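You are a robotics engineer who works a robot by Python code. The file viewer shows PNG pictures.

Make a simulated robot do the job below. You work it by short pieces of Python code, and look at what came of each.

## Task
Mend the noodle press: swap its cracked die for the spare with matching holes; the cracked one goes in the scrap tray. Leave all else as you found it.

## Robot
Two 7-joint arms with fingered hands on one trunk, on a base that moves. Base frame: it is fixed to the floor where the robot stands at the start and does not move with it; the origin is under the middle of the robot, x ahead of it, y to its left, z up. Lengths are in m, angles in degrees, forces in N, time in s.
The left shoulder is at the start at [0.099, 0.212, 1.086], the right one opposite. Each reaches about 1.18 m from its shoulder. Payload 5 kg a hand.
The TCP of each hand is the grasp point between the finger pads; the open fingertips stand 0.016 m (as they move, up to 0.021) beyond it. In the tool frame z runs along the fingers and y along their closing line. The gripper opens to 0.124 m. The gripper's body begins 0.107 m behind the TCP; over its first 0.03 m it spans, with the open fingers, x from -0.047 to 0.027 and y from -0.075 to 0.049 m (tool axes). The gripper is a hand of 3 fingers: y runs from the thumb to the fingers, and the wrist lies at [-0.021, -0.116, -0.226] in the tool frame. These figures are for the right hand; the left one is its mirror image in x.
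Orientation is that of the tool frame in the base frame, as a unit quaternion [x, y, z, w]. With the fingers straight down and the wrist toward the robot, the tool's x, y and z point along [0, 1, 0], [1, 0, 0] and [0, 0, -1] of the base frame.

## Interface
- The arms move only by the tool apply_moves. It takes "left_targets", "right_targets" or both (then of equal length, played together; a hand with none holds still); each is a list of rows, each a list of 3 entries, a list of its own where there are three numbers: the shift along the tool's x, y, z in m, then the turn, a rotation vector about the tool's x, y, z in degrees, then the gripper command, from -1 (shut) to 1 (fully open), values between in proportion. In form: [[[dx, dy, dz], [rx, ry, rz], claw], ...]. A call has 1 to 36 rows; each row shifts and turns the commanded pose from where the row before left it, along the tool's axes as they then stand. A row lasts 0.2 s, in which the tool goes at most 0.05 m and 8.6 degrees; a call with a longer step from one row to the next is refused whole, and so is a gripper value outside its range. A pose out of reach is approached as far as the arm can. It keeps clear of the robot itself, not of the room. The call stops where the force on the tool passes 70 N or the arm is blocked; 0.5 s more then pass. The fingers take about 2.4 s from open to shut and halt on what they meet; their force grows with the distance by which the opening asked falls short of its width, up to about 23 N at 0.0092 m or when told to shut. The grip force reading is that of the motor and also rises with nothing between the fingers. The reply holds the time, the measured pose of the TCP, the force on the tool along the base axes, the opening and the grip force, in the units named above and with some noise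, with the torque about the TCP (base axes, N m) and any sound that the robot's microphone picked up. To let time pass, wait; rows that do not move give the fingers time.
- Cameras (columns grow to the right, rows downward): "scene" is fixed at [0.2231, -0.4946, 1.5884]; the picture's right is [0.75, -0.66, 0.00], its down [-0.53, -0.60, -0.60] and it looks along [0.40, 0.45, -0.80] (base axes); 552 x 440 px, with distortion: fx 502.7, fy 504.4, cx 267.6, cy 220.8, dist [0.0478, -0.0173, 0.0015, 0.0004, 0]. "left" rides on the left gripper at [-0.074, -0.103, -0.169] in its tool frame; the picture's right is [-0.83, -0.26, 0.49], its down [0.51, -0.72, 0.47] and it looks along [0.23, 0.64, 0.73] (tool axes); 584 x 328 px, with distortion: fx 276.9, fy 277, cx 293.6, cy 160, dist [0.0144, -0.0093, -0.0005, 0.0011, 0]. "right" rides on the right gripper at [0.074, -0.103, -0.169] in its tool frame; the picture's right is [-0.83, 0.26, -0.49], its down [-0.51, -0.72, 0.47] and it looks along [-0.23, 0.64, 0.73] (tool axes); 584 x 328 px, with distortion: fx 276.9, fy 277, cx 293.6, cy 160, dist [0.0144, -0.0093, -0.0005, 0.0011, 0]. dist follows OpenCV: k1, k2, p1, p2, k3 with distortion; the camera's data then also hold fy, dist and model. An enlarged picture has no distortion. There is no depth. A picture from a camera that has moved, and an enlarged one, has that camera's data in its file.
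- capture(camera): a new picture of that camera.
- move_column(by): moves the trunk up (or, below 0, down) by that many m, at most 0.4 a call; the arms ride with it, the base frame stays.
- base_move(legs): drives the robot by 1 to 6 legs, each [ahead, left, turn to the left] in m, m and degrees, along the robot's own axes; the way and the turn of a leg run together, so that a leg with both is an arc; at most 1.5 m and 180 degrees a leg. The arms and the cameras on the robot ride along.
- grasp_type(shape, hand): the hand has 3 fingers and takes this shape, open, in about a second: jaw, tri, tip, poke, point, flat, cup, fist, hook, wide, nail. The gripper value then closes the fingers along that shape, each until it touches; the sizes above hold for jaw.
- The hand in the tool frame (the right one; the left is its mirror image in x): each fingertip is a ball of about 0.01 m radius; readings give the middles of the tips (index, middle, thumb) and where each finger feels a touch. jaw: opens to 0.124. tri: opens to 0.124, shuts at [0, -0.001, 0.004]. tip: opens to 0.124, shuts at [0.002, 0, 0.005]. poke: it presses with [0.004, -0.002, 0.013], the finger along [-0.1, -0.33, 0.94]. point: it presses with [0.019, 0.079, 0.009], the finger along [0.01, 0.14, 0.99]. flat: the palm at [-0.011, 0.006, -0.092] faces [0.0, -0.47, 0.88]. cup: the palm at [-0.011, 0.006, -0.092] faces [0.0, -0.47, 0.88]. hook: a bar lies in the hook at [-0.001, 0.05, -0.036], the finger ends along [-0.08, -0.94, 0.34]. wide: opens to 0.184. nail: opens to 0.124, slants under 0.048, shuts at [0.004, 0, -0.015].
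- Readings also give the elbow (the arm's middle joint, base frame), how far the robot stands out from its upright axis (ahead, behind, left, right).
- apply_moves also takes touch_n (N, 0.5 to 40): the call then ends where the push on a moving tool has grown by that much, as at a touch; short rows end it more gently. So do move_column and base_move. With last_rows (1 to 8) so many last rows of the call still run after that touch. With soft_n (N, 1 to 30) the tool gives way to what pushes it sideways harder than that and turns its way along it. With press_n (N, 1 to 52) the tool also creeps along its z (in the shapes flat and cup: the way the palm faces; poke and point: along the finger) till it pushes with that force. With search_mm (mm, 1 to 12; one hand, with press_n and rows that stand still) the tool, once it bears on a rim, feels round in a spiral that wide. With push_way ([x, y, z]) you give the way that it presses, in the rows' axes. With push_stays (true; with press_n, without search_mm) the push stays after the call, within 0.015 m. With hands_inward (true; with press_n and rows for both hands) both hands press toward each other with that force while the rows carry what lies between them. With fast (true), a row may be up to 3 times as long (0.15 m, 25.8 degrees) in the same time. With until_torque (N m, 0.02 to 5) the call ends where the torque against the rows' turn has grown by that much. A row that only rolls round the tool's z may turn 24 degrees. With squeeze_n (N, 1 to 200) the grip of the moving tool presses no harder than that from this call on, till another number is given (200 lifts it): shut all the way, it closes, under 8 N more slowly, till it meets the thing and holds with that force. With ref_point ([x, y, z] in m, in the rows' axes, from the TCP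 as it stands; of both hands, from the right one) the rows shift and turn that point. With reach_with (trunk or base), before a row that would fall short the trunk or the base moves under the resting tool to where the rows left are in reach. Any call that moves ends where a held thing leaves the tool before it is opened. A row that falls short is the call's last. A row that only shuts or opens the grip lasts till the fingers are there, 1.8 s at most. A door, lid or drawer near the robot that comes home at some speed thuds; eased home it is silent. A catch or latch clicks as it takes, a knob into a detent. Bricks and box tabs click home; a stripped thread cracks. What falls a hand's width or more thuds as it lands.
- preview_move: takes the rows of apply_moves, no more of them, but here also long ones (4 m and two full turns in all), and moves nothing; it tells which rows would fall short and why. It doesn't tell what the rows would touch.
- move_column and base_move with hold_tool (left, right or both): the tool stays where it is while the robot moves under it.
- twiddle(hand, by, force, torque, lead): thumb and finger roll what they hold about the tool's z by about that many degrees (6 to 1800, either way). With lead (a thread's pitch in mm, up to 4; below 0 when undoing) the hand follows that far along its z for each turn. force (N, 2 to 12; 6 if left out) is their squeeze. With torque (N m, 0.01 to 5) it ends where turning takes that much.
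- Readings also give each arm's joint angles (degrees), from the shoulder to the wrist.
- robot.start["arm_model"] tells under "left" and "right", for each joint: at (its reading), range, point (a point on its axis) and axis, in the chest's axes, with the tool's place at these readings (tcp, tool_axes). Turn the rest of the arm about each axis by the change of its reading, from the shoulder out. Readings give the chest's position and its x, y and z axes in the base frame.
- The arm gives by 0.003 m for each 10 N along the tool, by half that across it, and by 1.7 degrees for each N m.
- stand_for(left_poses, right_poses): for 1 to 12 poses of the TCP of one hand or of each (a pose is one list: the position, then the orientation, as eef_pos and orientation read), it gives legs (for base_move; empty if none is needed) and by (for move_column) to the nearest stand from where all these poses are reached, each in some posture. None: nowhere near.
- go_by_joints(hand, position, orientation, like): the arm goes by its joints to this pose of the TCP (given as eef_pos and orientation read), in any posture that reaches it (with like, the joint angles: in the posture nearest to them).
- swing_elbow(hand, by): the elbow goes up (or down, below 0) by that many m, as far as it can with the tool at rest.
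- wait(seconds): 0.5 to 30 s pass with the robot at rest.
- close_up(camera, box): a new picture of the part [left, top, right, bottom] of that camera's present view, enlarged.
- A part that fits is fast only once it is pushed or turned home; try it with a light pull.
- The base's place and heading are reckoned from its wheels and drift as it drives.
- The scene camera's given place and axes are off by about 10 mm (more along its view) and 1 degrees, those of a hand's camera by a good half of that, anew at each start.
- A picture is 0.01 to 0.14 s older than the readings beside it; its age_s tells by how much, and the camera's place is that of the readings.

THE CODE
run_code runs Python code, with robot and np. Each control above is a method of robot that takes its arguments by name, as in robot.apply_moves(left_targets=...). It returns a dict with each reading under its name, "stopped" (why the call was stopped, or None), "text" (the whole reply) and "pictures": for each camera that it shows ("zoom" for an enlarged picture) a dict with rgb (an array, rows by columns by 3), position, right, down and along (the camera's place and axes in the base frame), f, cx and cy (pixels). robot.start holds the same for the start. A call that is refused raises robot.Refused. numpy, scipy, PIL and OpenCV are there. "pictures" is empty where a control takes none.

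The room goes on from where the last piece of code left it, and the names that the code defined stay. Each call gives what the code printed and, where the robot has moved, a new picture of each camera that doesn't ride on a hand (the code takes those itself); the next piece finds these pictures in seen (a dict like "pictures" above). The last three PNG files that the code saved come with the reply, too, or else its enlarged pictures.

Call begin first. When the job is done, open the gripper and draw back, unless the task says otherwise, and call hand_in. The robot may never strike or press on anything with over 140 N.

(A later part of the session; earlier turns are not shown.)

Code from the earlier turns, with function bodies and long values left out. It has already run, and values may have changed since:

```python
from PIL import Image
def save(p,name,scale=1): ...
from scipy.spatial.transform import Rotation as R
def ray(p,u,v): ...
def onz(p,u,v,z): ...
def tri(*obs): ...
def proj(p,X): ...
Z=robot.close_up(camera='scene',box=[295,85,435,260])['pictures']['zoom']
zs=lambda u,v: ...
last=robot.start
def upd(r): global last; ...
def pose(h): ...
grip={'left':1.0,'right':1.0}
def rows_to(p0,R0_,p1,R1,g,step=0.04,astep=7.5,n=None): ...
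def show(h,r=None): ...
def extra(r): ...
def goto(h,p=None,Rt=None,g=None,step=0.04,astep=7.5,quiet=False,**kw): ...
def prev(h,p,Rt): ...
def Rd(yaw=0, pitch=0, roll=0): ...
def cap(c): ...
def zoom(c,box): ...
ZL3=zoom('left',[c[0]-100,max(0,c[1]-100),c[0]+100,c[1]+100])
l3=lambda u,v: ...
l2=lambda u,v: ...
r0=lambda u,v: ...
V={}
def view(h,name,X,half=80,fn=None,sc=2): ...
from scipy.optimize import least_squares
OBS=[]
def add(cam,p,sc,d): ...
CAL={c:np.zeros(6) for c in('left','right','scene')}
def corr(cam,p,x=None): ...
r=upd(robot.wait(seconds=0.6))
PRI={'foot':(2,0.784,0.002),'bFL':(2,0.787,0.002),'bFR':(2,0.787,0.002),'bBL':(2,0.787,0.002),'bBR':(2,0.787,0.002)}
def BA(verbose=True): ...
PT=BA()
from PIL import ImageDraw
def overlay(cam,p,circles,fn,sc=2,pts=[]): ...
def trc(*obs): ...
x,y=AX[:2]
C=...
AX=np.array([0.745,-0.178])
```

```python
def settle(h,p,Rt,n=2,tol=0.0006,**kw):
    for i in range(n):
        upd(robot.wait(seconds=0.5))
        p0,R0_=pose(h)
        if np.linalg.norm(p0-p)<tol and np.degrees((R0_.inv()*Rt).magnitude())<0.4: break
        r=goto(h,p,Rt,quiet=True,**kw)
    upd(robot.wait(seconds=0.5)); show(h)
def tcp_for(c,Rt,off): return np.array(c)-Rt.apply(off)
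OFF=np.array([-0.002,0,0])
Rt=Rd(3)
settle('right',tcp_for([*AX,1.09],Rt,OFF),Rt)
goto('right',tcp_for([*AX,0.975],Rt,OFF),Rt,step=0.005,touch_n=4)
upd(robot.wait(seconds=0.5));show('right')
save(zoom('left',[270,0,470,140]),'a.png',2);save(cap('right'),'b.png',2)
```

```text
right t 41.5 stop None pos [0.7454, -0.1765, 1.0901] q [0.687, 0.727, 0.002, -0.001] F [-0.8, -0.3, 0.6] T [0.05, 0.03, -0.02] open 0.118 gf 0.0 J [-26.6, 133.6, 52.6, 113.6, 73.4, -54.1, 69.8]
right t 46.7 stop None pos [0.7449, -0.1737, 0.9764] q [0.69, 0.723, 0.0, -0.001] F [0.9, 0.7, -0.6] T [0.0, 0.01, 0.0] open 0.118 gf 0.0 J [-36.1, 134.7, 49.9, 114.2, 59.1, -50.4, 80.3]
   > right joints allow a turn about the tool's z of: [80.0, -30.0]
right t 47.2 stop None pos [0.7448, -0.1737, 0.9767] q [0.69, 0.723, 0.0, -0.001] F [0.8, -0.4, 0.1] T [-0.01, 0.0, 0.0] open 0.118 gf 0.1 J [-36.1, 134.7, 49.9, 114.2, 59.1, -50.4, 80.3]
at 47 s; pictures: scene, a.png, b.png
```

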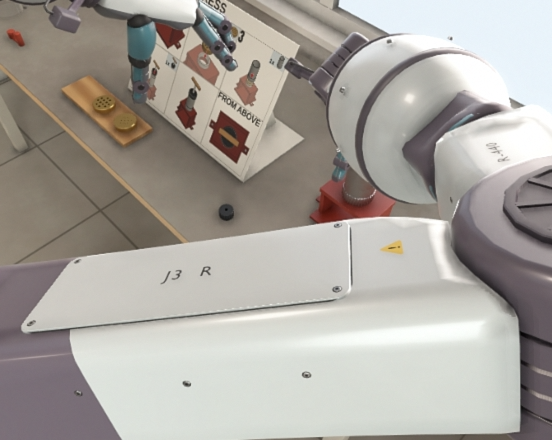

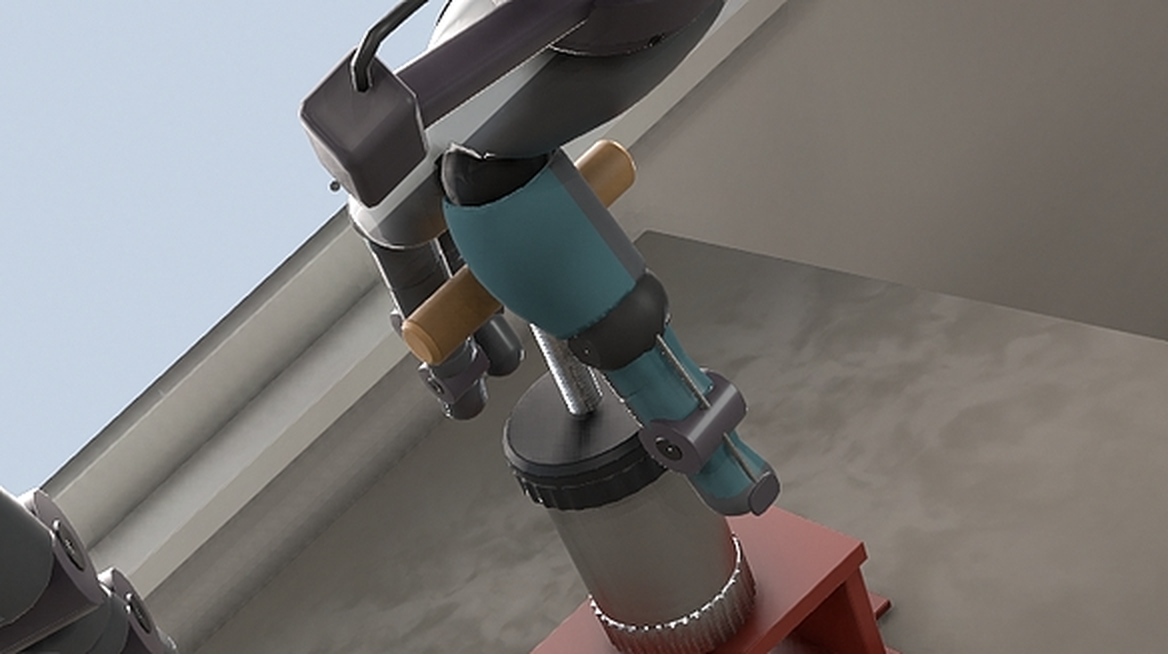

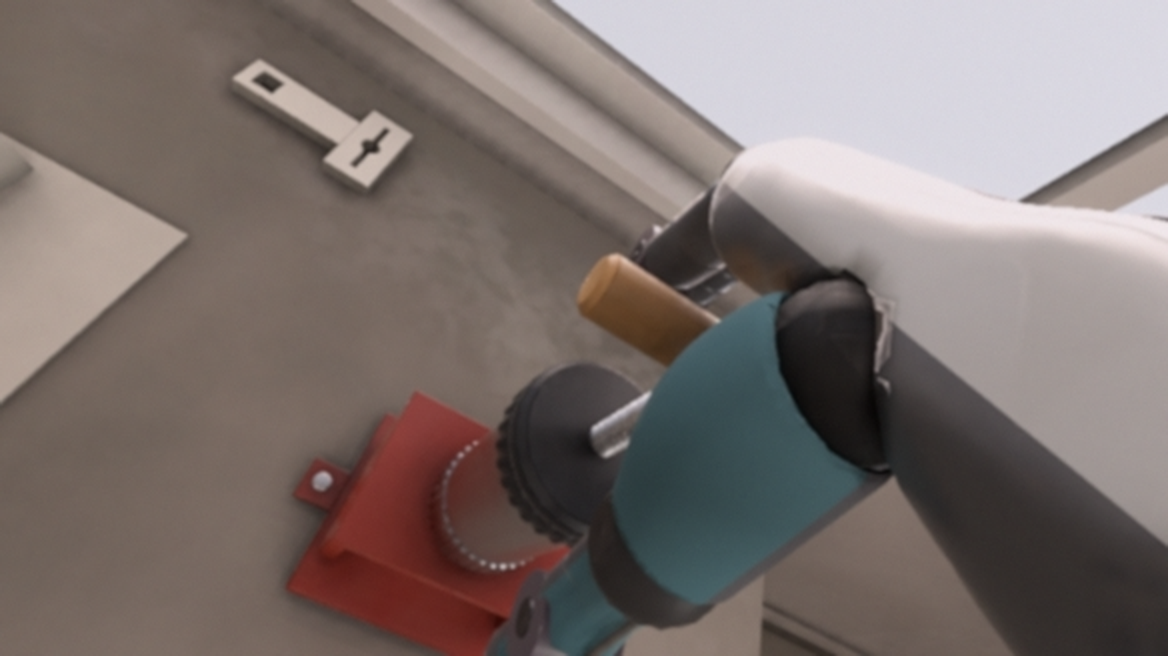

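```python
def hold(h,g=None,n=3,**kw):
    if g is not None: grip[h]=g
    r=upd(robot.apply_moves(**{h+'_targets':[[[0,0,0],[0,0,0],grip[h]]]*n},**kw)); show(h); extra(r); return r
def rel(h,d=(0,0,0),rot=(0,0,0),n=1,g=None,still=0,quiet=False,**kw):
    # d in base axes (no turn) ; rot about tool axes
    if g is not None: grip[h]=g
    p0,R0_=pose(h);rows=[];Rc=R0_
    for i in range(n):
        rows.append([Rc.inv().apply(np.array(d,float)/n).tolist(),(np.array(rot,float)/n).tolist(),grip[h]])
        Rc=Rc*R.from_rotvec(np.radians(np.array(rot,float)/n))
    rows+=[[[0,0,0],[0,0,0],grip[h]]]*still
    r=upd(robot.apply_moves(**{h+'_targets':rows},**kw))
    if not quiet: show(h); extra(r)
    return r
def tips(h):
    p,Rt=pose(h); return p+Rt.apply(np.array(last[h+'_fingertips']))
rel('right',[0,-0.0022,-0.002],still=3)
hold('right',0.3,4)
hold('right',-1,8,squeeze_n=6)
hold('right',None,4)
print(last['right_fingertips']);print(tips('right'))
```

```text
right t 48.1 stop None pos [0.7445, -0.1776, 0.9715] q [0.691, 0.723, 0.001, -0.002] F [-0.1, 0.9, 0.1] T [0.01, 0.0, -0.01] open 0.118 gf 0.0 J [-36.2, 134.4, 49.7, 114.3, 58.8, -50.2, 80.3]
   > right joints allow a turn about the tool's z of: [80.0, -30.0]
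right t 50.1 stop None pos [0.7445, -0.1777, 0.9716] q [0.691, 0.723, 0.001, -0.002] F [-0.1, 1.1, -0.6] T [0.01, 0.03, 0.03] open 0.0812 gf 0.1 J [-36.2, 134.4, 49.7, 114.3, 58.8, -50.2, 80.3]
   > right joints allow a turn about the tool's z of: [80.0, -30.0]
right t 52.9 stop None pos [0.7449, -0.1777, 0.9714] q [0.691, 0.723, 0.0, -0.002] F [1.2, 1.1, 0.0] T [0.0, 0.02, -0.03] open 0.0589 gf 5.6 J [-36.2, 134.5, 49.7, 114.2, 58.8, -50.2, 80.3]
   > right_touch: [[0.0069, 0.0316, 0.0034], [-0.0121, 0.0301, 0.0052], [-0.0004, -0.034, 0.0042]]
   > right joints allow a turn about the tool's z of: [80.0, -30.0]
right t 53.8 stop None pos [0.7449, -0.1777, 0.9714] q [0.691, 0.723, 0.0, -0.002] F [1.8, -0.1, -0.3] T [0.02, 0.01, -0.03] open 0.0589 gf 5.8 J [-36.2, 134.5, 49.7, 114.2, 58.8, -50.2, 80.3]
   > right_touch: [[0.0075, 0.0301, 0.0038], [-0.0117, 0.0298, 0.0046], [0.0004, -0.0336, 0.0039]]
   > right joints allow a turn about the tool's z of: [80.0, -30.0]
[[0.0083, 0.0383, 0.0047], [-0.0162, 0.0374, 0.0046], [-0.0007, -0.0425, 0.0042]]
[[ 0.7828 -0.1677  0.9666]
 [ 0.783  -0.1922  0.9666]
 [ 0.7025 -0.1803  0.9673]]
at 54 s; pictures: scene
```

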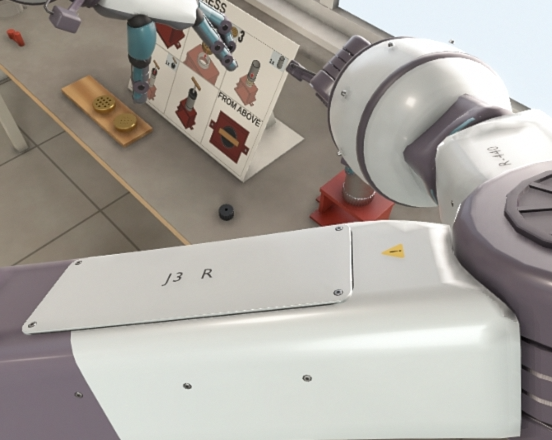

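```python
def circ(P):
    P=np.array(P)[:,:2];A=2*(P[1:]-P[0]);b=(P[1:]**2).sum(1)-(P[0]**2).sum();c=np.linalg.lstsq(A,b,rcond=None)[0];return c,np.linalg.norm(P[0]-c)
print(circ(tips('right')))
hold('right',-1,6,squeeze_n=200)
print(circ(tips('right')),circ(last['right_fingertips']))
r=rel('right',[0,0,0.012],n=8,touch_n=8)
upd(robot.wait(seconds=0.6));show('right')
save(zoom('left',[270,0,470,140]),'a.png',2)
```

```text
(array([ 0.7436, -0.1803]), np.float64(0.041141626870632095))
right t 55.1 stop None pos [0.7449, -0.1779, 0.9713] q [0.691, 0.723, 0.001, -0.001] F [0.7, -0.5, 0.0] T [0.03, -0.04, -0.05] open 0.0554 gf 23.0 J [-36.3, 134.4, 49.8, 114.3, 58.6, -50.3, 80.5]
   > right_touch: [[0.007, 0.0305, 0.0037], [-0.012, 0.03, 0.0044], [0.0005, -0.0346, 0.004]]
   > right joints allow a turn about the tool's z of: [80.0, -30.0]
(array([ 0.7434, -0.1814]), np.float64(0.04011501516012186)) (array([-0.0035, -0.0017]), np.float64(0.04011529031628418))
right t 56.5 stop stopped in row 5 (right hand): the force on the tool changed by as much as was asked; the commanded pose now lies on the row's line, as far along as the tool got pos [0.7449, -0.1784, 0.9712] q [0.691, 0.723, 0.001, -0.001] F [-1.8, 0.1, -0.1] T [0.0, 0.0, -0.03] open 0.0544 gf 22.9 J [-36.2, 134.5, 49.7, 114.2, 58.8, -50.1, 80.3]
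   > right_touch: [[0.0077, 0.0296, 0.0048], [-0.0118, 0.0289, 0.0057], [0.0002, -0.0346, 0.004]]
   > right joints allow a turn about the tool's z of: [80.0, -30.0]
   > stopped in row 5 (right hand): the force on the tool changed by as much as was asked; the commanded pose now lies on the row's line, as far along as the tool got
right t 57.1 stop None pos [0.7447, -0.1786, 0.9712] q [0.691, 0.723, 0.001, -0.001] F [2.2, 1.7, 0.9] T [0.02, -0.01, 0.0] open 0.0544 gf 22.8 J [-36.1, 134.4, 49.6, 114.3, 58.8, -50.1, 80.3]
at 57 s; pictures: scene, a.png
```

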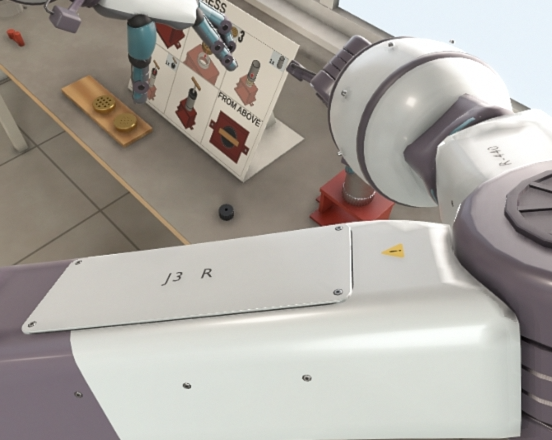

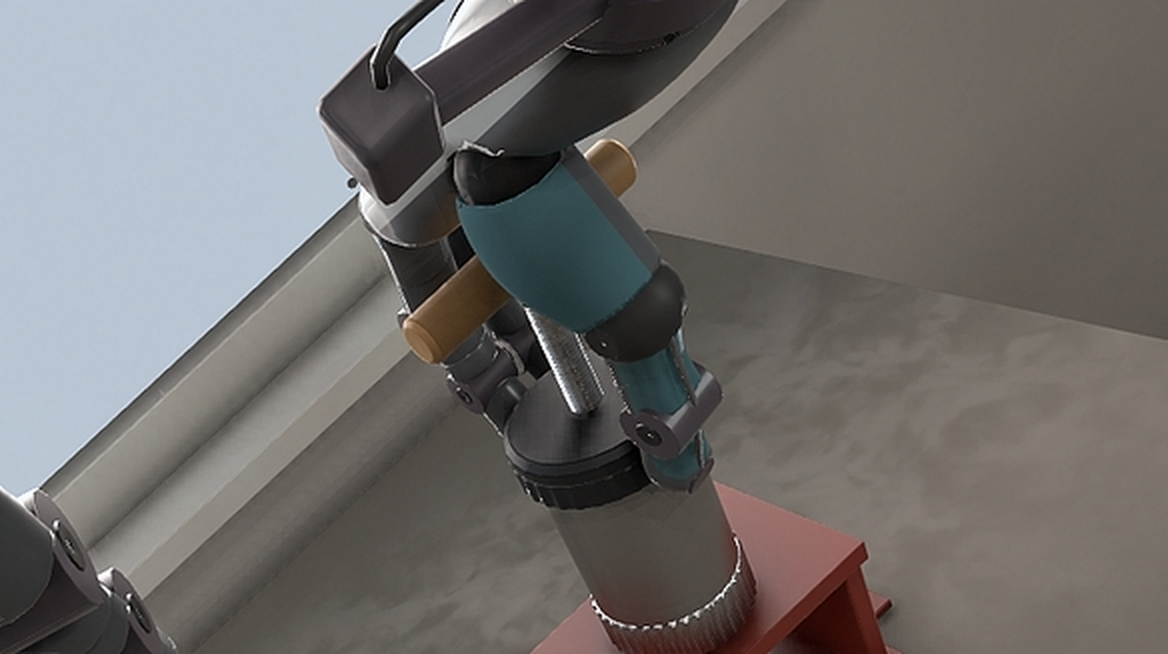

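```python
def turn(h,deg,step=5,dz=0,ref=None,still=0,quiet=False,**kw):
    # deg>0: anticlockwise seen from above (tool z down). dz: rise
    n=max(1,int(np.ceil(abs(deg)/step)))
    rows=[[[0,0,-dz/n],[0,0,-deg/n],grip[h]]]*n+[[[0,0,0],[0,0,0],grip[h]]]*still
    if ref is not None: kw['ref_point']=list(map(float,ref))
    r=upd(robot.apply_moves(**{h+'_targets':rows},**kw))
    if not quiet: show(h); extra(r); print('yaw',yaw(h))
    return r
def yaw(h):
    y=pose(h)[1].apply([0,1,0]); return round(float(np.degrees(np.arctan2(y[1],y[0]))),1)
print(robot.preview_move(right_targets=[[[0,0,0],[0,0,-5],-1]]*30)['text'])
REF=[-0.0025,-0.0015,0]
Zb=zoom('left',[340,70,440,150]);save(Zb,'a.png',2)
turn('right',20,step=2.5,ref=REF,until_torque=0.8)
upd(robot.wait(seconds=0.5));show('right')
save(zoom('left',[340,70,440,150]),'b.png',2)
```

```text
every row is in reach
right fingertips at the last pose, as now bent (base frame): [[0.707, -0.169, 0.969], [0.719, -0.148, 0.969], [0.781, -0.198, 0.97]]
right t 59.1 stop None pos [0.7446, -0.1771, 0.9728] q [0.558, 0.83, -0.002, 0.002] F [1.9, 1.0, -0.7] T [-0.01, -0.04, -0.18] open 0.0544 gf 22.4 J [-34.2, 132.9, 46.5, 111.8, 67.9, -36.2, 54.9]
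   > right_touch: [[0.0067, 0.0301, 0.0039], [-0.0132, 0.0293, 0.0048], [0.001, -0.0342, 0.004]]
   > right joints allow a turn about the tool's z of: [100.0, -10.0]
yaw 22.2
right t 59.6 stop None pos [0.7446, -0.177, 0.9728] q [0.558, 0.83, -0.002, 0.001] F [1.4, 1.6, -1.1] T [0.02, -0.01, -0.13] open 0.0544 gf 23.3 J [-34.2, 132.9, 46.5, 111.8, 68.0, -36.1, 54.8]
at 60 s; pictures: scene, a.png, b.png
```

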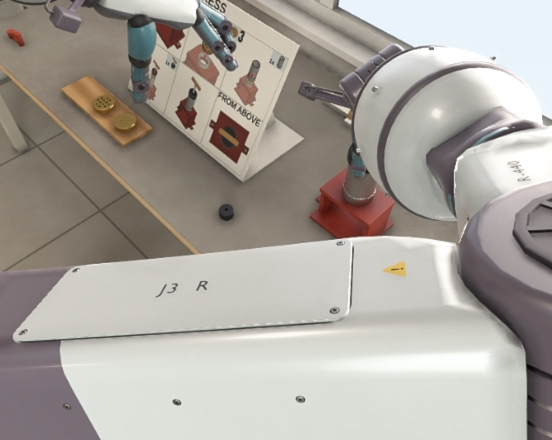

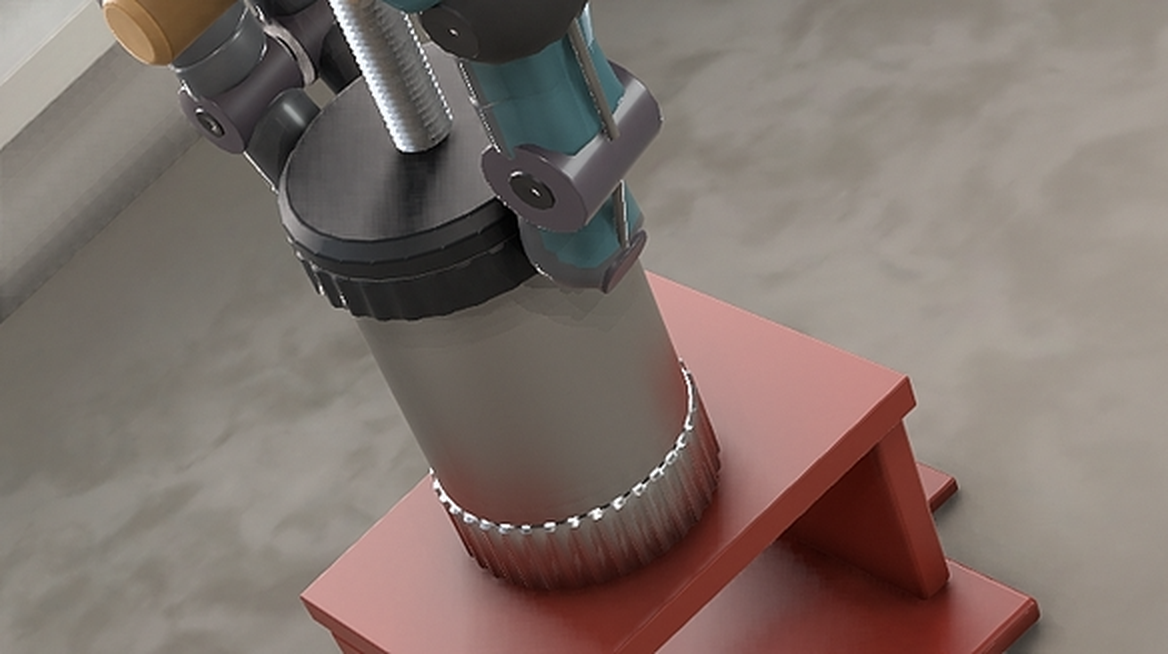

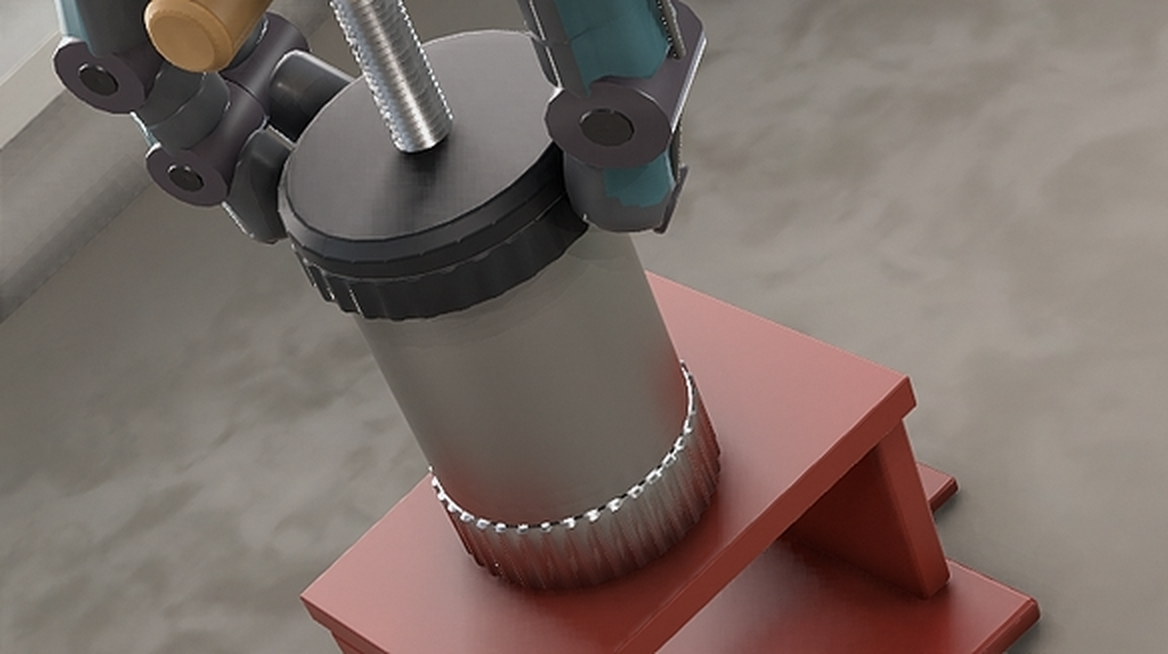

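```python
Za=zoom('left',[365,112,410,145])
turn('right',4,step=2,ref=REF,until_torque=0.8)
upd(robot.wait(seconds=0.5));show('right')
Zb=zoom('left',[365,112,410,145])
Image.fromarray(np.vstack([Za['rgb'],Zb['rgb']])).resize((1168,1308)).save('a.png')
```

```text
right t 60.2 stop None pos [0.7443, -0.1768, 0.9728] q [0.527, 0.85, -0.001, 0.002] F [2.9, 2.7, -0.4] T [-0.02, -0.02, -0.11] open 0.0544 gf 23.0 J [-33.8, 132.8, 45.7, 111.1, 71.6, -33.3, 48.0]
   > right_touch: [[0.0065, 0.0311, 0.0047], [-0.0125, 0.0296, 0.0053], [-0.0007, -0.0344, 0.004]]
   > right joints allow a turn about the tool's z of: [110.0, -10.0]
yaw 26.4
right t 60.7 stop None pos [0.7443, -0.1768, 0.9728] q [0.526, 0.85, 0.0, 0.001] F [2.0, 1.9, -0.4] T [0.01, -0.04, -0.1] open 0.0544 gf 23.4 J [-33.8, 132.8, 45.7, 111.1, 71.7, -33.2, 47.8]
at 61 s; pictures: scene, a.png
```

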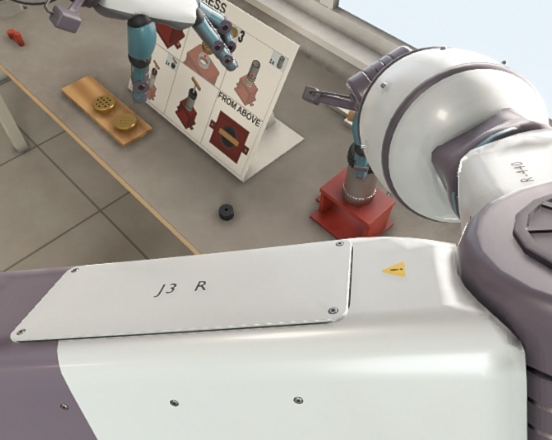

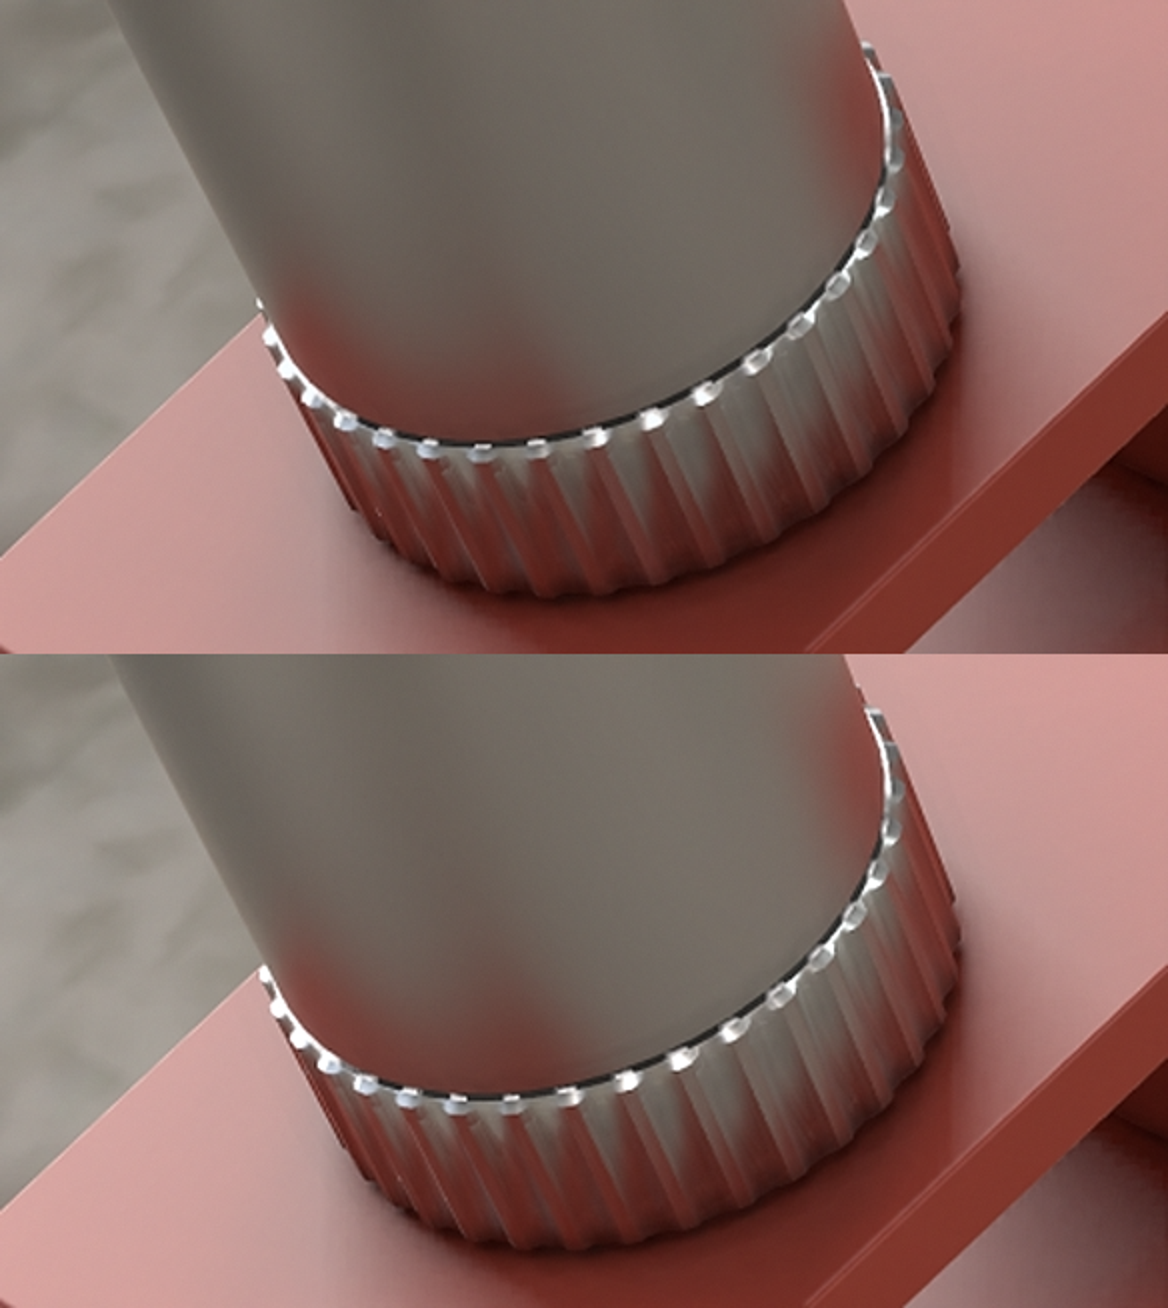

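```python
def brief(h):
    r=last; print('yaw',yaw(h),'pos',r[h+'_eef_pos'],'F',r[h+'_ft_force'],'T',r[h+'_wrist_torque'],'op',r[h+'_opening'],'J',r[h+'_joint angles'],r['stopped'] or '')
    for l in r['text'].split('\n'):
        if not l.startswith(('time','left_','right_','trunk travel','robot x','stands out','chest ','stopped','left joints','right joints')): print('   >',l)
for i in range(4):
    r=turn('right',10,step=2.5,ref=REF,until_torque=0.5,still=3,quiet=True); brief('right')
    if r['stopped'] or np.linalg.norm(last['right_ft_force'])>12: break
save(zoom('left',[340,70,440,150]),'b.png',2)
```

```text
yaw 36.9 pos [0.7435, -0.1758, 0.974] F [1.5, 2.6, -0.2] T [0.04, -0.02, 0.05] op 0.0549 J [-33.8, 132.4, 45.0, 108.6, 85.8, -28.1, 25.9] 
yaw 46.3 pos [0.7435, -0.1763, 0.9738] F [6.4, 3.3, -0.1] T [-0.04, -0.02, -0.04] op 0.055 J [-36.7, 130.9, 48.7, 106.1, 99.1, -28.9, 3.7] 
yaw 56.8 pos [0.7433, -0.1763, 0.9741] F [4.9, 2.3, -0.6] T [-0.02, 0.04, -0.04] op 0.0553 J [-41.7, 129.3, 55.4, 102.8, 110.7, -33.8, -17.6] 
yaw 66.5 pos [0.743, -0.1762, 0.9742] F [4.8, 3.8, 0.4] T [-0.05, -0.02, -0.06] op 0.0553 J [-46.1, 129.0, 61.0, 99.5, 118.6, -39.8, -33.9]
at 67 s; pictures: scene, b.png
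```

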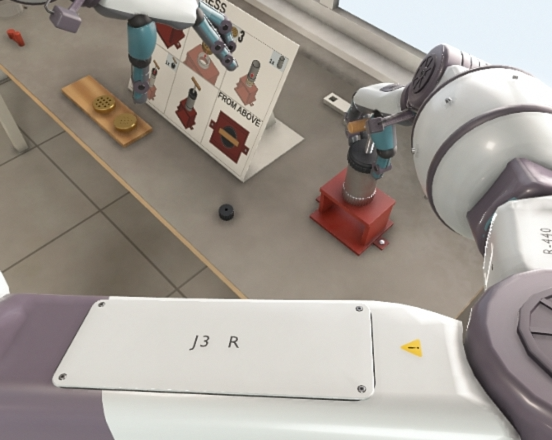

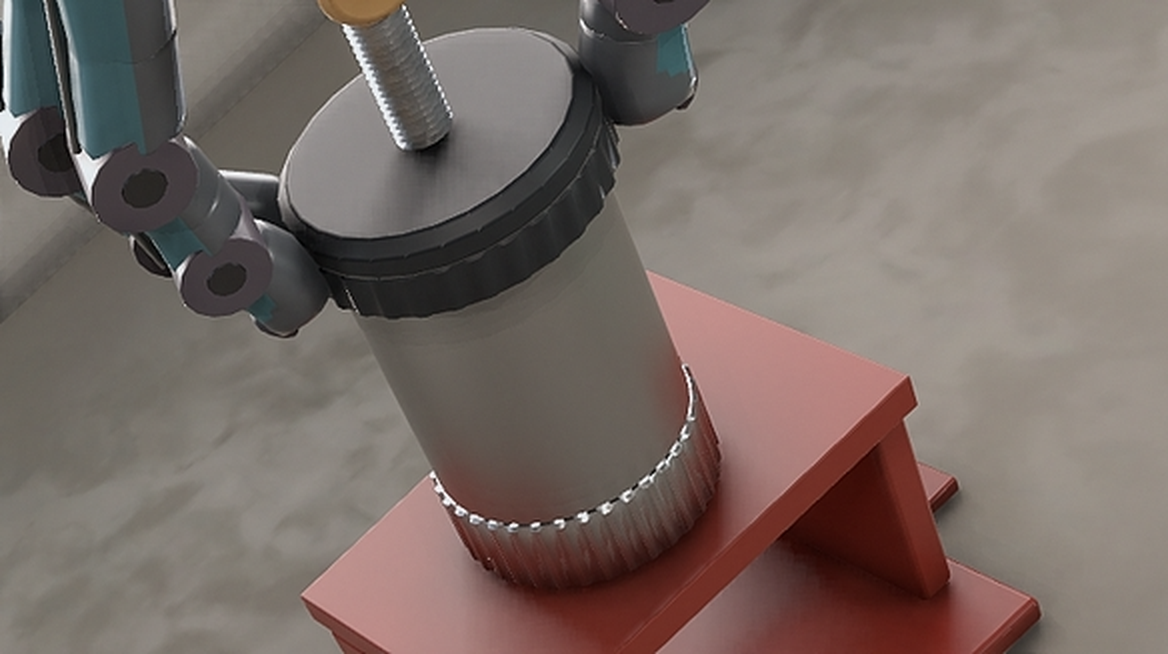

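```python
def ease(h,n=2,axes=(1,1,0),fz0=0):
    for i in range(n):
        upd(robot.wait(seconds=0.6));F=np.array(last[h+'_ft_force'])-[0,0,fz0]
        F=F*axes
        if np.linalg.norm(F)<1.8: break
        rel(h,F*[0.00015,0.00015,0.0003],quiet=True,still=2)
    upd(robot.wait(seconds=0.6));brief(h)
ease('right')
r=rel('right',[0,0,0.008],n=6,touch_n=7);upd(robot.wait(seconds=0.6));brief('right')
print(circ(tips('right')),circ(last['right_fingertips']))
print(robot.preview_move(right_targets=[[[0,0,0],[0,0,-5],-1]]*30)['text'])
```

```text
yaw 66.6 pos [0.7438, -0.1775, 0.9731] F [1.7, 2.1, 0.2] T [-0.1, 0.05, 0.04] op 0.0548 J [-46.1, 129.1, 61.1, 99.2, 118.8, -40.0, -34.1] 
right t 71.5 stop stopped in row 5 (right hand): the force on the tool changed by as much as was asked; the commanded pose now lies on the row's line, as far along as the tool got pos [0.7438, -0.1774, 0.9732] q [0.203, 0.979, -0.001, 0.001] F [4.0, 1.5, -1.3] T [-0.07, 0.01, 0.0] open 0.0546 gf 22.4 J [-46.0, 129.2, 61.0, 99.3, 118.7, -40.0, -33.9]
   > right_touch: [[0.0079, 0.0308, 0.004], [-0.0135, 0.0297, 0.0049], [0.0003, -0.0329, 0.0036]]
   > right joints allow a turn about the tool's z of: [20.0, -90.0]
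   > stopped in row 5 (right hand): the force on the tool changed by as much as was asked; the commanded pose now lies on the row's line, as far along as the tool got
yaw 66.6 pos [0.7439, -0.1775, 0.9732] F [2.7, 2.4, -1.8] T [-0.08, 0.01, 0.02] op 0.0546 J [-46.1, 129.2, 61.0, 99.2, 118.8, -40.0, -34.0] 
(array([ 0.7466, -0.18  ]), np.float64(0.03985127446602107)) (array([-0.0035, -0.0012]), np.float64(0.03985118111809651))
right hand would fall short: row 20, 21, 22, 26, 27, 28, 29, 30 (row 20: joint 1, 2 at its end (1 is at the shoulder); short by 0.0 m and 5.0 degrees; another posture of the arm reaches the last pose; with reach_with the robot looks for a place from which the rows are in reach)
right fingertips at the last pose, as now bent (base frame): [[0.717, -0.206, 0.969], [0.704, -0.187, 0.969], [0.776, -0.154, 0.97]]
at 72 s; pictures: scene
```

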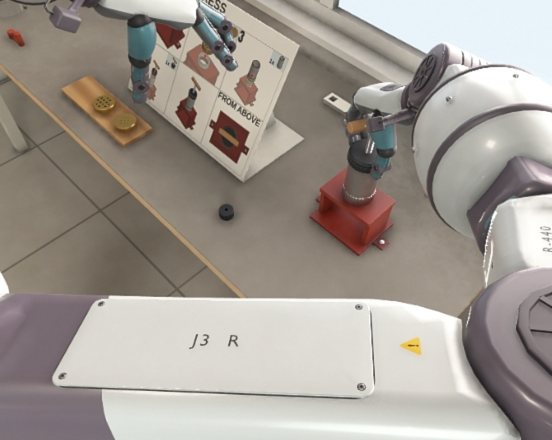

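```python
REF=[-0.0018,-0.0008,0]
def pulltest(h='right',n=7):
    z0=last[h+'_eef_pos'][2]
    r=rel(h,[0,0,0.008],n=6,touch_n=n,quiet=True);st=r['stopped'];upd(robot.wait(seconds=0.6))
    print('pull: rose',round(last[h+'_eef_pos'][2]-z0,4),'held' if st else 'FREE',last[h+'_ft_force'])
    return not st
for i in range(2):
    r=turn('right',28,step=4,dz=0.0002,ref=REF,until_torque=0.5,still=3,quiet=True); brief('right')
    if r['stopped']: break
    ease('right')
    if pulltest(): break
save(zoom('left',[340,70,440,150]),'b.png',2)
print(last['right_elbow'])
```

```text
yaw 94.8 pos [0.7427, -0.177, 0.9737] F [1.6, 3.1, -2.8] T [-0.01, -0.03, -0.02] op 0.0545 J [-53.6, 132.7, 70.5, 89.0, 131.5, -59.4, -68.2] 
yaw 94.8 pos [0.7427, -0.177, 0.9737] F [2.5, 3.2, -1.7] T [-0.07, -0.01, -0.02] op 0.0545 J [-53.6, 132.7, 70.5, 89.0, 131.5, -59.4, -68.2] 
pull: rose 0.0 held [1.5, 2.7, -3.0]
yaw 122.6 pos [0.7427, -0.1772, 0.9739] F [0.5, 2.8, -0.5] T [-0.06, -0.03, -0.06] op 0.0546 J [-56.4, 139.2, 73.6, 79.3, 135.0, -78.5, -93.0] 
yaw 122.6 pos [0.7425, -0.1772, 0.9739] F [-1.3, 1.9, -1.3] T [-0.01, -0.01, -0.07] op 0.0545 J [-56.4, 139.3, 73.6, 79.3, 135.0, -78.6, -93.0] 
pull: rose 0.0001 held [0.3, -1.3, -2.7]
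[0.4539, -0.4973, 1.2793]
at 87 s; pictures: scene, b.png
```

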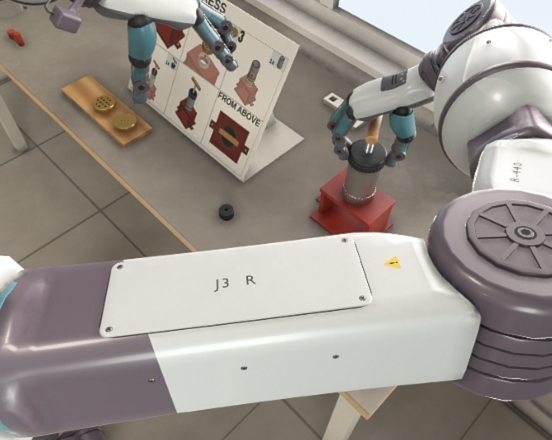

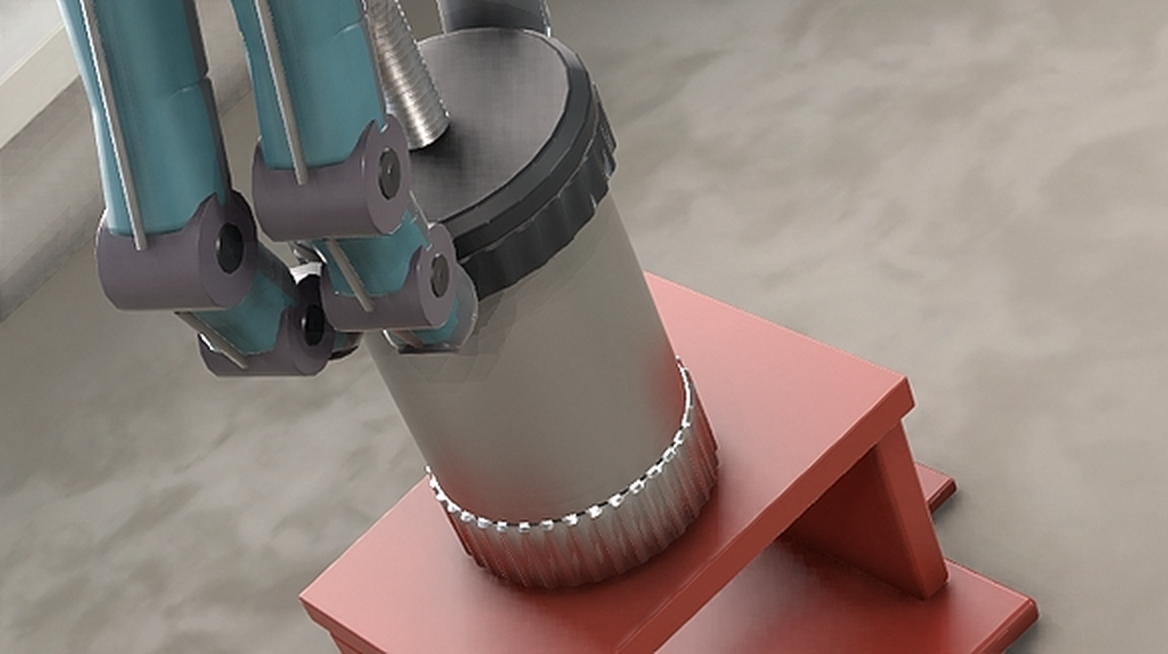

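```python
free=pulltest(n=12)
if not free:
    hold('right',0.9,4)
    rel('right',[0,0,0.115],n=8)
    print(robot.preview_move(right_targets=[[[0,0,0],[0,0,6],0.9]]*30)['text'])
```

```text
pull: rose 0.0 held [-1.2, 0.5, -3.1]
right t 95.1 stop None pos [0.7437, -0.1782, 0.9755] q [-0.281, 0.96, -0.001, 0.0] F [0.6, 0.0, -0.7] T [0.0, 0.01, -0.02] open 0.1134 gf 0.1 J [-56.3, 139.4, 73.5, 79.3, 135.1, -78.7, -92.8]
   > right joints allow a turn about the tool's z of: [80.0, -30.0]
right t 97.2 stop None pos [0.7433, -0.1759, 1.09] q [-0.281, 0.96, -0.001, 0.001] F [0.0, 0.0, -0.7] T [0.0, -0.03, 0.01] open 0.1134 gf 0.1 J [-48.7, 139.6, 75.2, 78.5, 138.7, -85.5, -88.7]
   > right joints allow a turn about the tool's z of: [200.0, -30.0]
every row is in reach
right fingertips at the last pose, as now bent (base frame): [[0.787, -0.229, 1.087], [0.766, -0.244, 1.087], [0.705, -0.118, 1.088]]
at 97 s; pictures: scene
```

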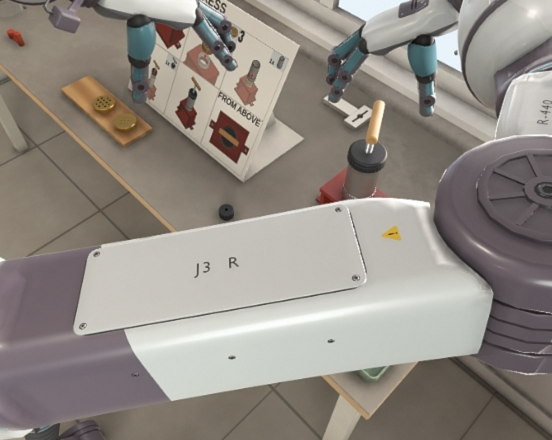

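```python
AX=np.array([0.7447,-0.1785]);OFF=np.array([-0.0015,-0.0005,0]);REF=OFF.tolist()
def approach(h,p,Rt,n=3,tol=0.0009,**kw):
    # small corrections with gain<1 against backlash
    for i in range(n):
        upd(robot.wait(seconds=0.5));p0,R0_=pose(h);e=np.array(p)-p0;rv=np.degrees((R0_.inv()*Rt).as_rotvec())
        if np.linalg.norm(e)<tol and np.linalg.norm(rv)<0.5: break
        m=max(1,int(np.ceil(max(np.linalg.norm(e)/0.01,np.linalg.norm(rv)/4))))
        rel(h,e*0.7,rv*0.8,n=m,quiet=True,still=1,**kw)
    upd(robot.wait(seconds=0.5));brief(h)
turn('right',-180,step=6,quiet=True,still=2);brief('right');print(last['right_elbow'])
Rt=Rd(-57.4)
approach('right',tcp_for([*AX,1.085],Rt,OFF),Rt)
r=goto('right',tcp_for([*AX,0.977],Rt,OFF),Rt,step=0.005,touch_n=4)
if not r['stopped']: approach('right',tcp_for([*AX,0.9735],Rt,OFF),Rt)
save(zoom('left',[270,0,470,140]),'a.png',2)
```

```text
yaw -57.5 pos [0.743, -0.1757, 1.0911] F [-0.6, 0.4, 0.4] T [0.02, -0.01, 0.0] op 0.1134 J [-35.0, 144.9, 63.3, 106.6, 78.5, -95.2, 123.8] 
[0.4392, -0.4606, 1.4198]
yaw -57.0 pos [0.7471, -0.1779, 1.0854] F [-1.0, 0.0, -0.4] T [0.02, -0.02, -0.02] op 0.1134 J [-35.3, 144.8, 62.9, 106.3, 77.9, -94.4, 123.2] 
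right t 113.2 stop None pos [0.7461, -0.1776, 0.9775] q [0.96, 0.28, -0.001, -0.002] F [1.1, -0.3, -1.3] T [-0.02, 0.01, 0.01] open 0.1134 gf 0.1 J [-43.5, 145.8, 60.0, 106.7, 71.0, -90.3, 129.4]
   > right joints allow a turn about the tool's z of: [20.0, -210.0]
yaw -57.4 pos [0.746, -0.1777, 0.9733] F [0.2, 0.3, -0.5] T [0.01, 0.02, 0.0] op 0.1134 J [-43.7, 146.0, 59.6, 106.8, 70.4, -90.3, 130.0]
at 115 s; pictures: scene, a.png
```

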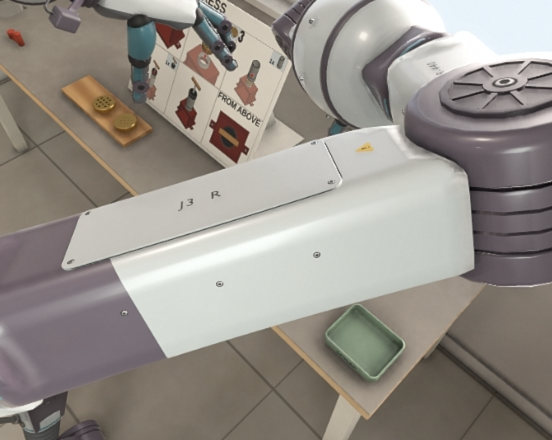

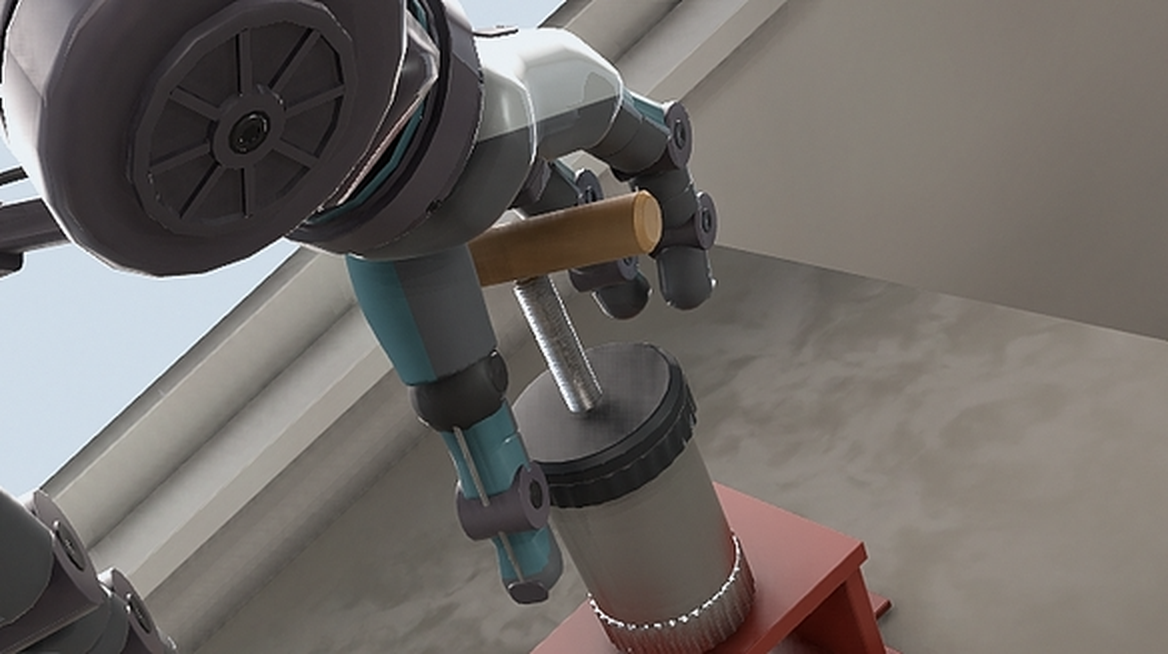

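```python
def closeon(h,pre=0.25,sq=200):
    grip[h]=pre;upd(robot.apply_moves(**{h+'_targets':[[[0,0,0],[0,0,0],pre]]*3}))
    grip[h]=-1;upd(robot.apply_moves(**{h+'_targets':[[[0,0,0],[0,0,0],-1]]*6},squeeze_n=6));brief(h)
    upd(robot.apply_moves(**{h+'_targets':[[[0,0,0],[0,0,0],-1]]*5},squeeze_n=sq));brief(h)
    print(last[h+'_fingertips'],last.get(h+'_touch'),last[h+'_gripper_force'])
closeon('right');print(circ(tips('right')))
total=120
for i in range(6):
    r=turn('right',30,step=4,dz=0.0002,ref=REF,until_torque=0.5,still=3,quiet=True); total+=30; print(total,end=' '); brief('right')
    if r['stopped']: break
    if np.linalg.norm(last['right_ft_force'][:2])>4: ease('right')
    if pulltest(n=9): break
save(zoom('left',[340,70,440,150]),'b.png',2)
```

```text
yaw -57.5 pos [0.7462, -0.1779, 0.9733] F [1.1, -0.4, 0.2] T [0.01, 0.0, -0.02] op 0.0573 J [-43.7, 146.0, 59.6, 106.8, 70.4, -90.3, 130.0] 
yaw -57.4 pos [0.7462, -0.1777, 0.9731] F [0.9, 0.2, 1.0] T [0.03, -0.03, 0.07] op 0.055 J [-43.7, 146.0, 59.6, 106.8, 70.4, -90.2, 130.0] 
[[0.0086, 0.0354, 0.0052], [-0.0156, 0.0353, 0.0047], [0.0002, -0.0419, 0.0037]] [[0.0068, 0.0291, 0.005], [-0.0143, 0.0292, 0.005], [-0.0015, -0.0349, 0.0039]] 23.6
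(array([ 0.7421, -0.1775]), np.float64(0.03965176859227648))
150 yaw -27.5 pos [0.7471, -0.1781, 0.9741] F [2.1, 2.8, 0.5] T [-0.01, 0.03, -0.04] op 0.054 J [-40.9, 139.5, 56.5, 113.2, 60.0, -73.9, 107.1] 
pull: rose 0.0002 held [2.3, 3.7, -1.8]
180 yaw 2.4 pos [0.7445, -0.1761, 0.9739] F [3.3, 3.3, -1.7] T [-0.04, -0.02, -0.02] op 0.0536 J [-38.8, 133.1, 53.8, 114.5, 58.0, -53.3, 78.9] 
yaw 2.6 pos [0.7447, -0.1758, 0.9738] F [0.2, 1.5, -2.3] T [-0.04, 0.05, 0.03] op 0.0536 J [-38.8, 133.2, 53.8, 114.3, 58.2, -53.2, 78.7] 
pull: rose 0.0002 held [2.0, 2.8, -2.8]
210 yaw 32.4 pos [0.7453, -0.1749, 0.976] F [-0.2, 3.8, -3.4] T [-0.02, -0.02, -0.01] op 0.0533 J [-36.5, 130.9, 49.8, 109.6, 78.4, -33.3, 34.8] 
pull: rose 0.0 held [0.4, 4.4, -2.6]
240 yaw 62.3 pos [0.743, -0.1757, 0.9749] F [-2.9, 4.3, -4.7] T [0.04, -0.02, -0.07] op 0.0532 J [-45.7, 128.7, 61.3, 100.6, 114.5, -38.9, -26.4] 
yaw 62.3 pos [0.7428, -0.1757, 0.9748] F [-2.7, 3.2, -4.0] T [0.03, -0.03, -0.07] op 0.0532 J [-45.8, 128.6, 61.3, 100.6, 114.6, -38.8, -26.5] 
pull: rose 0.0001 held [-0.7, 4.1, -3.7]
270 yaw 92.2 pos [0.7417, -0.1762, 0.9751] F [-3.6, 1.3, -2.8] T [-0.03, 0.02, -0.04] op 0.0534 J [-54.0, 131.9, 71.7, 90.1, 129.9, -58.2, -65.0] 
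pull: rose 0.0 held [-3.9, 0.4, -3.5]
300 yaw 122.4 pos [0.7407, -0.1763, 0.9766] F [-5.3, -0.8, -2.0] T [-0.01, -0.01, -0.07] op 0.0536 J [-57.0, 138.9, 74.9, 79.6, 134.3, -78.9, -92.3] 
yaw 122.4 pos [0.7404, -0.1764, 0.9766] F [-2.1, 0.6, -3.4] T [0.01, -0.01, -0.05] op 0.0534 J [-56.9, 138.8, 74.9, 79.8, 134.3, -78.8, -92.1] 
pull: rose -0.0009 held [-2.0, -1.0, -3.0]
at 157 s; pictures: scene, b.png
```

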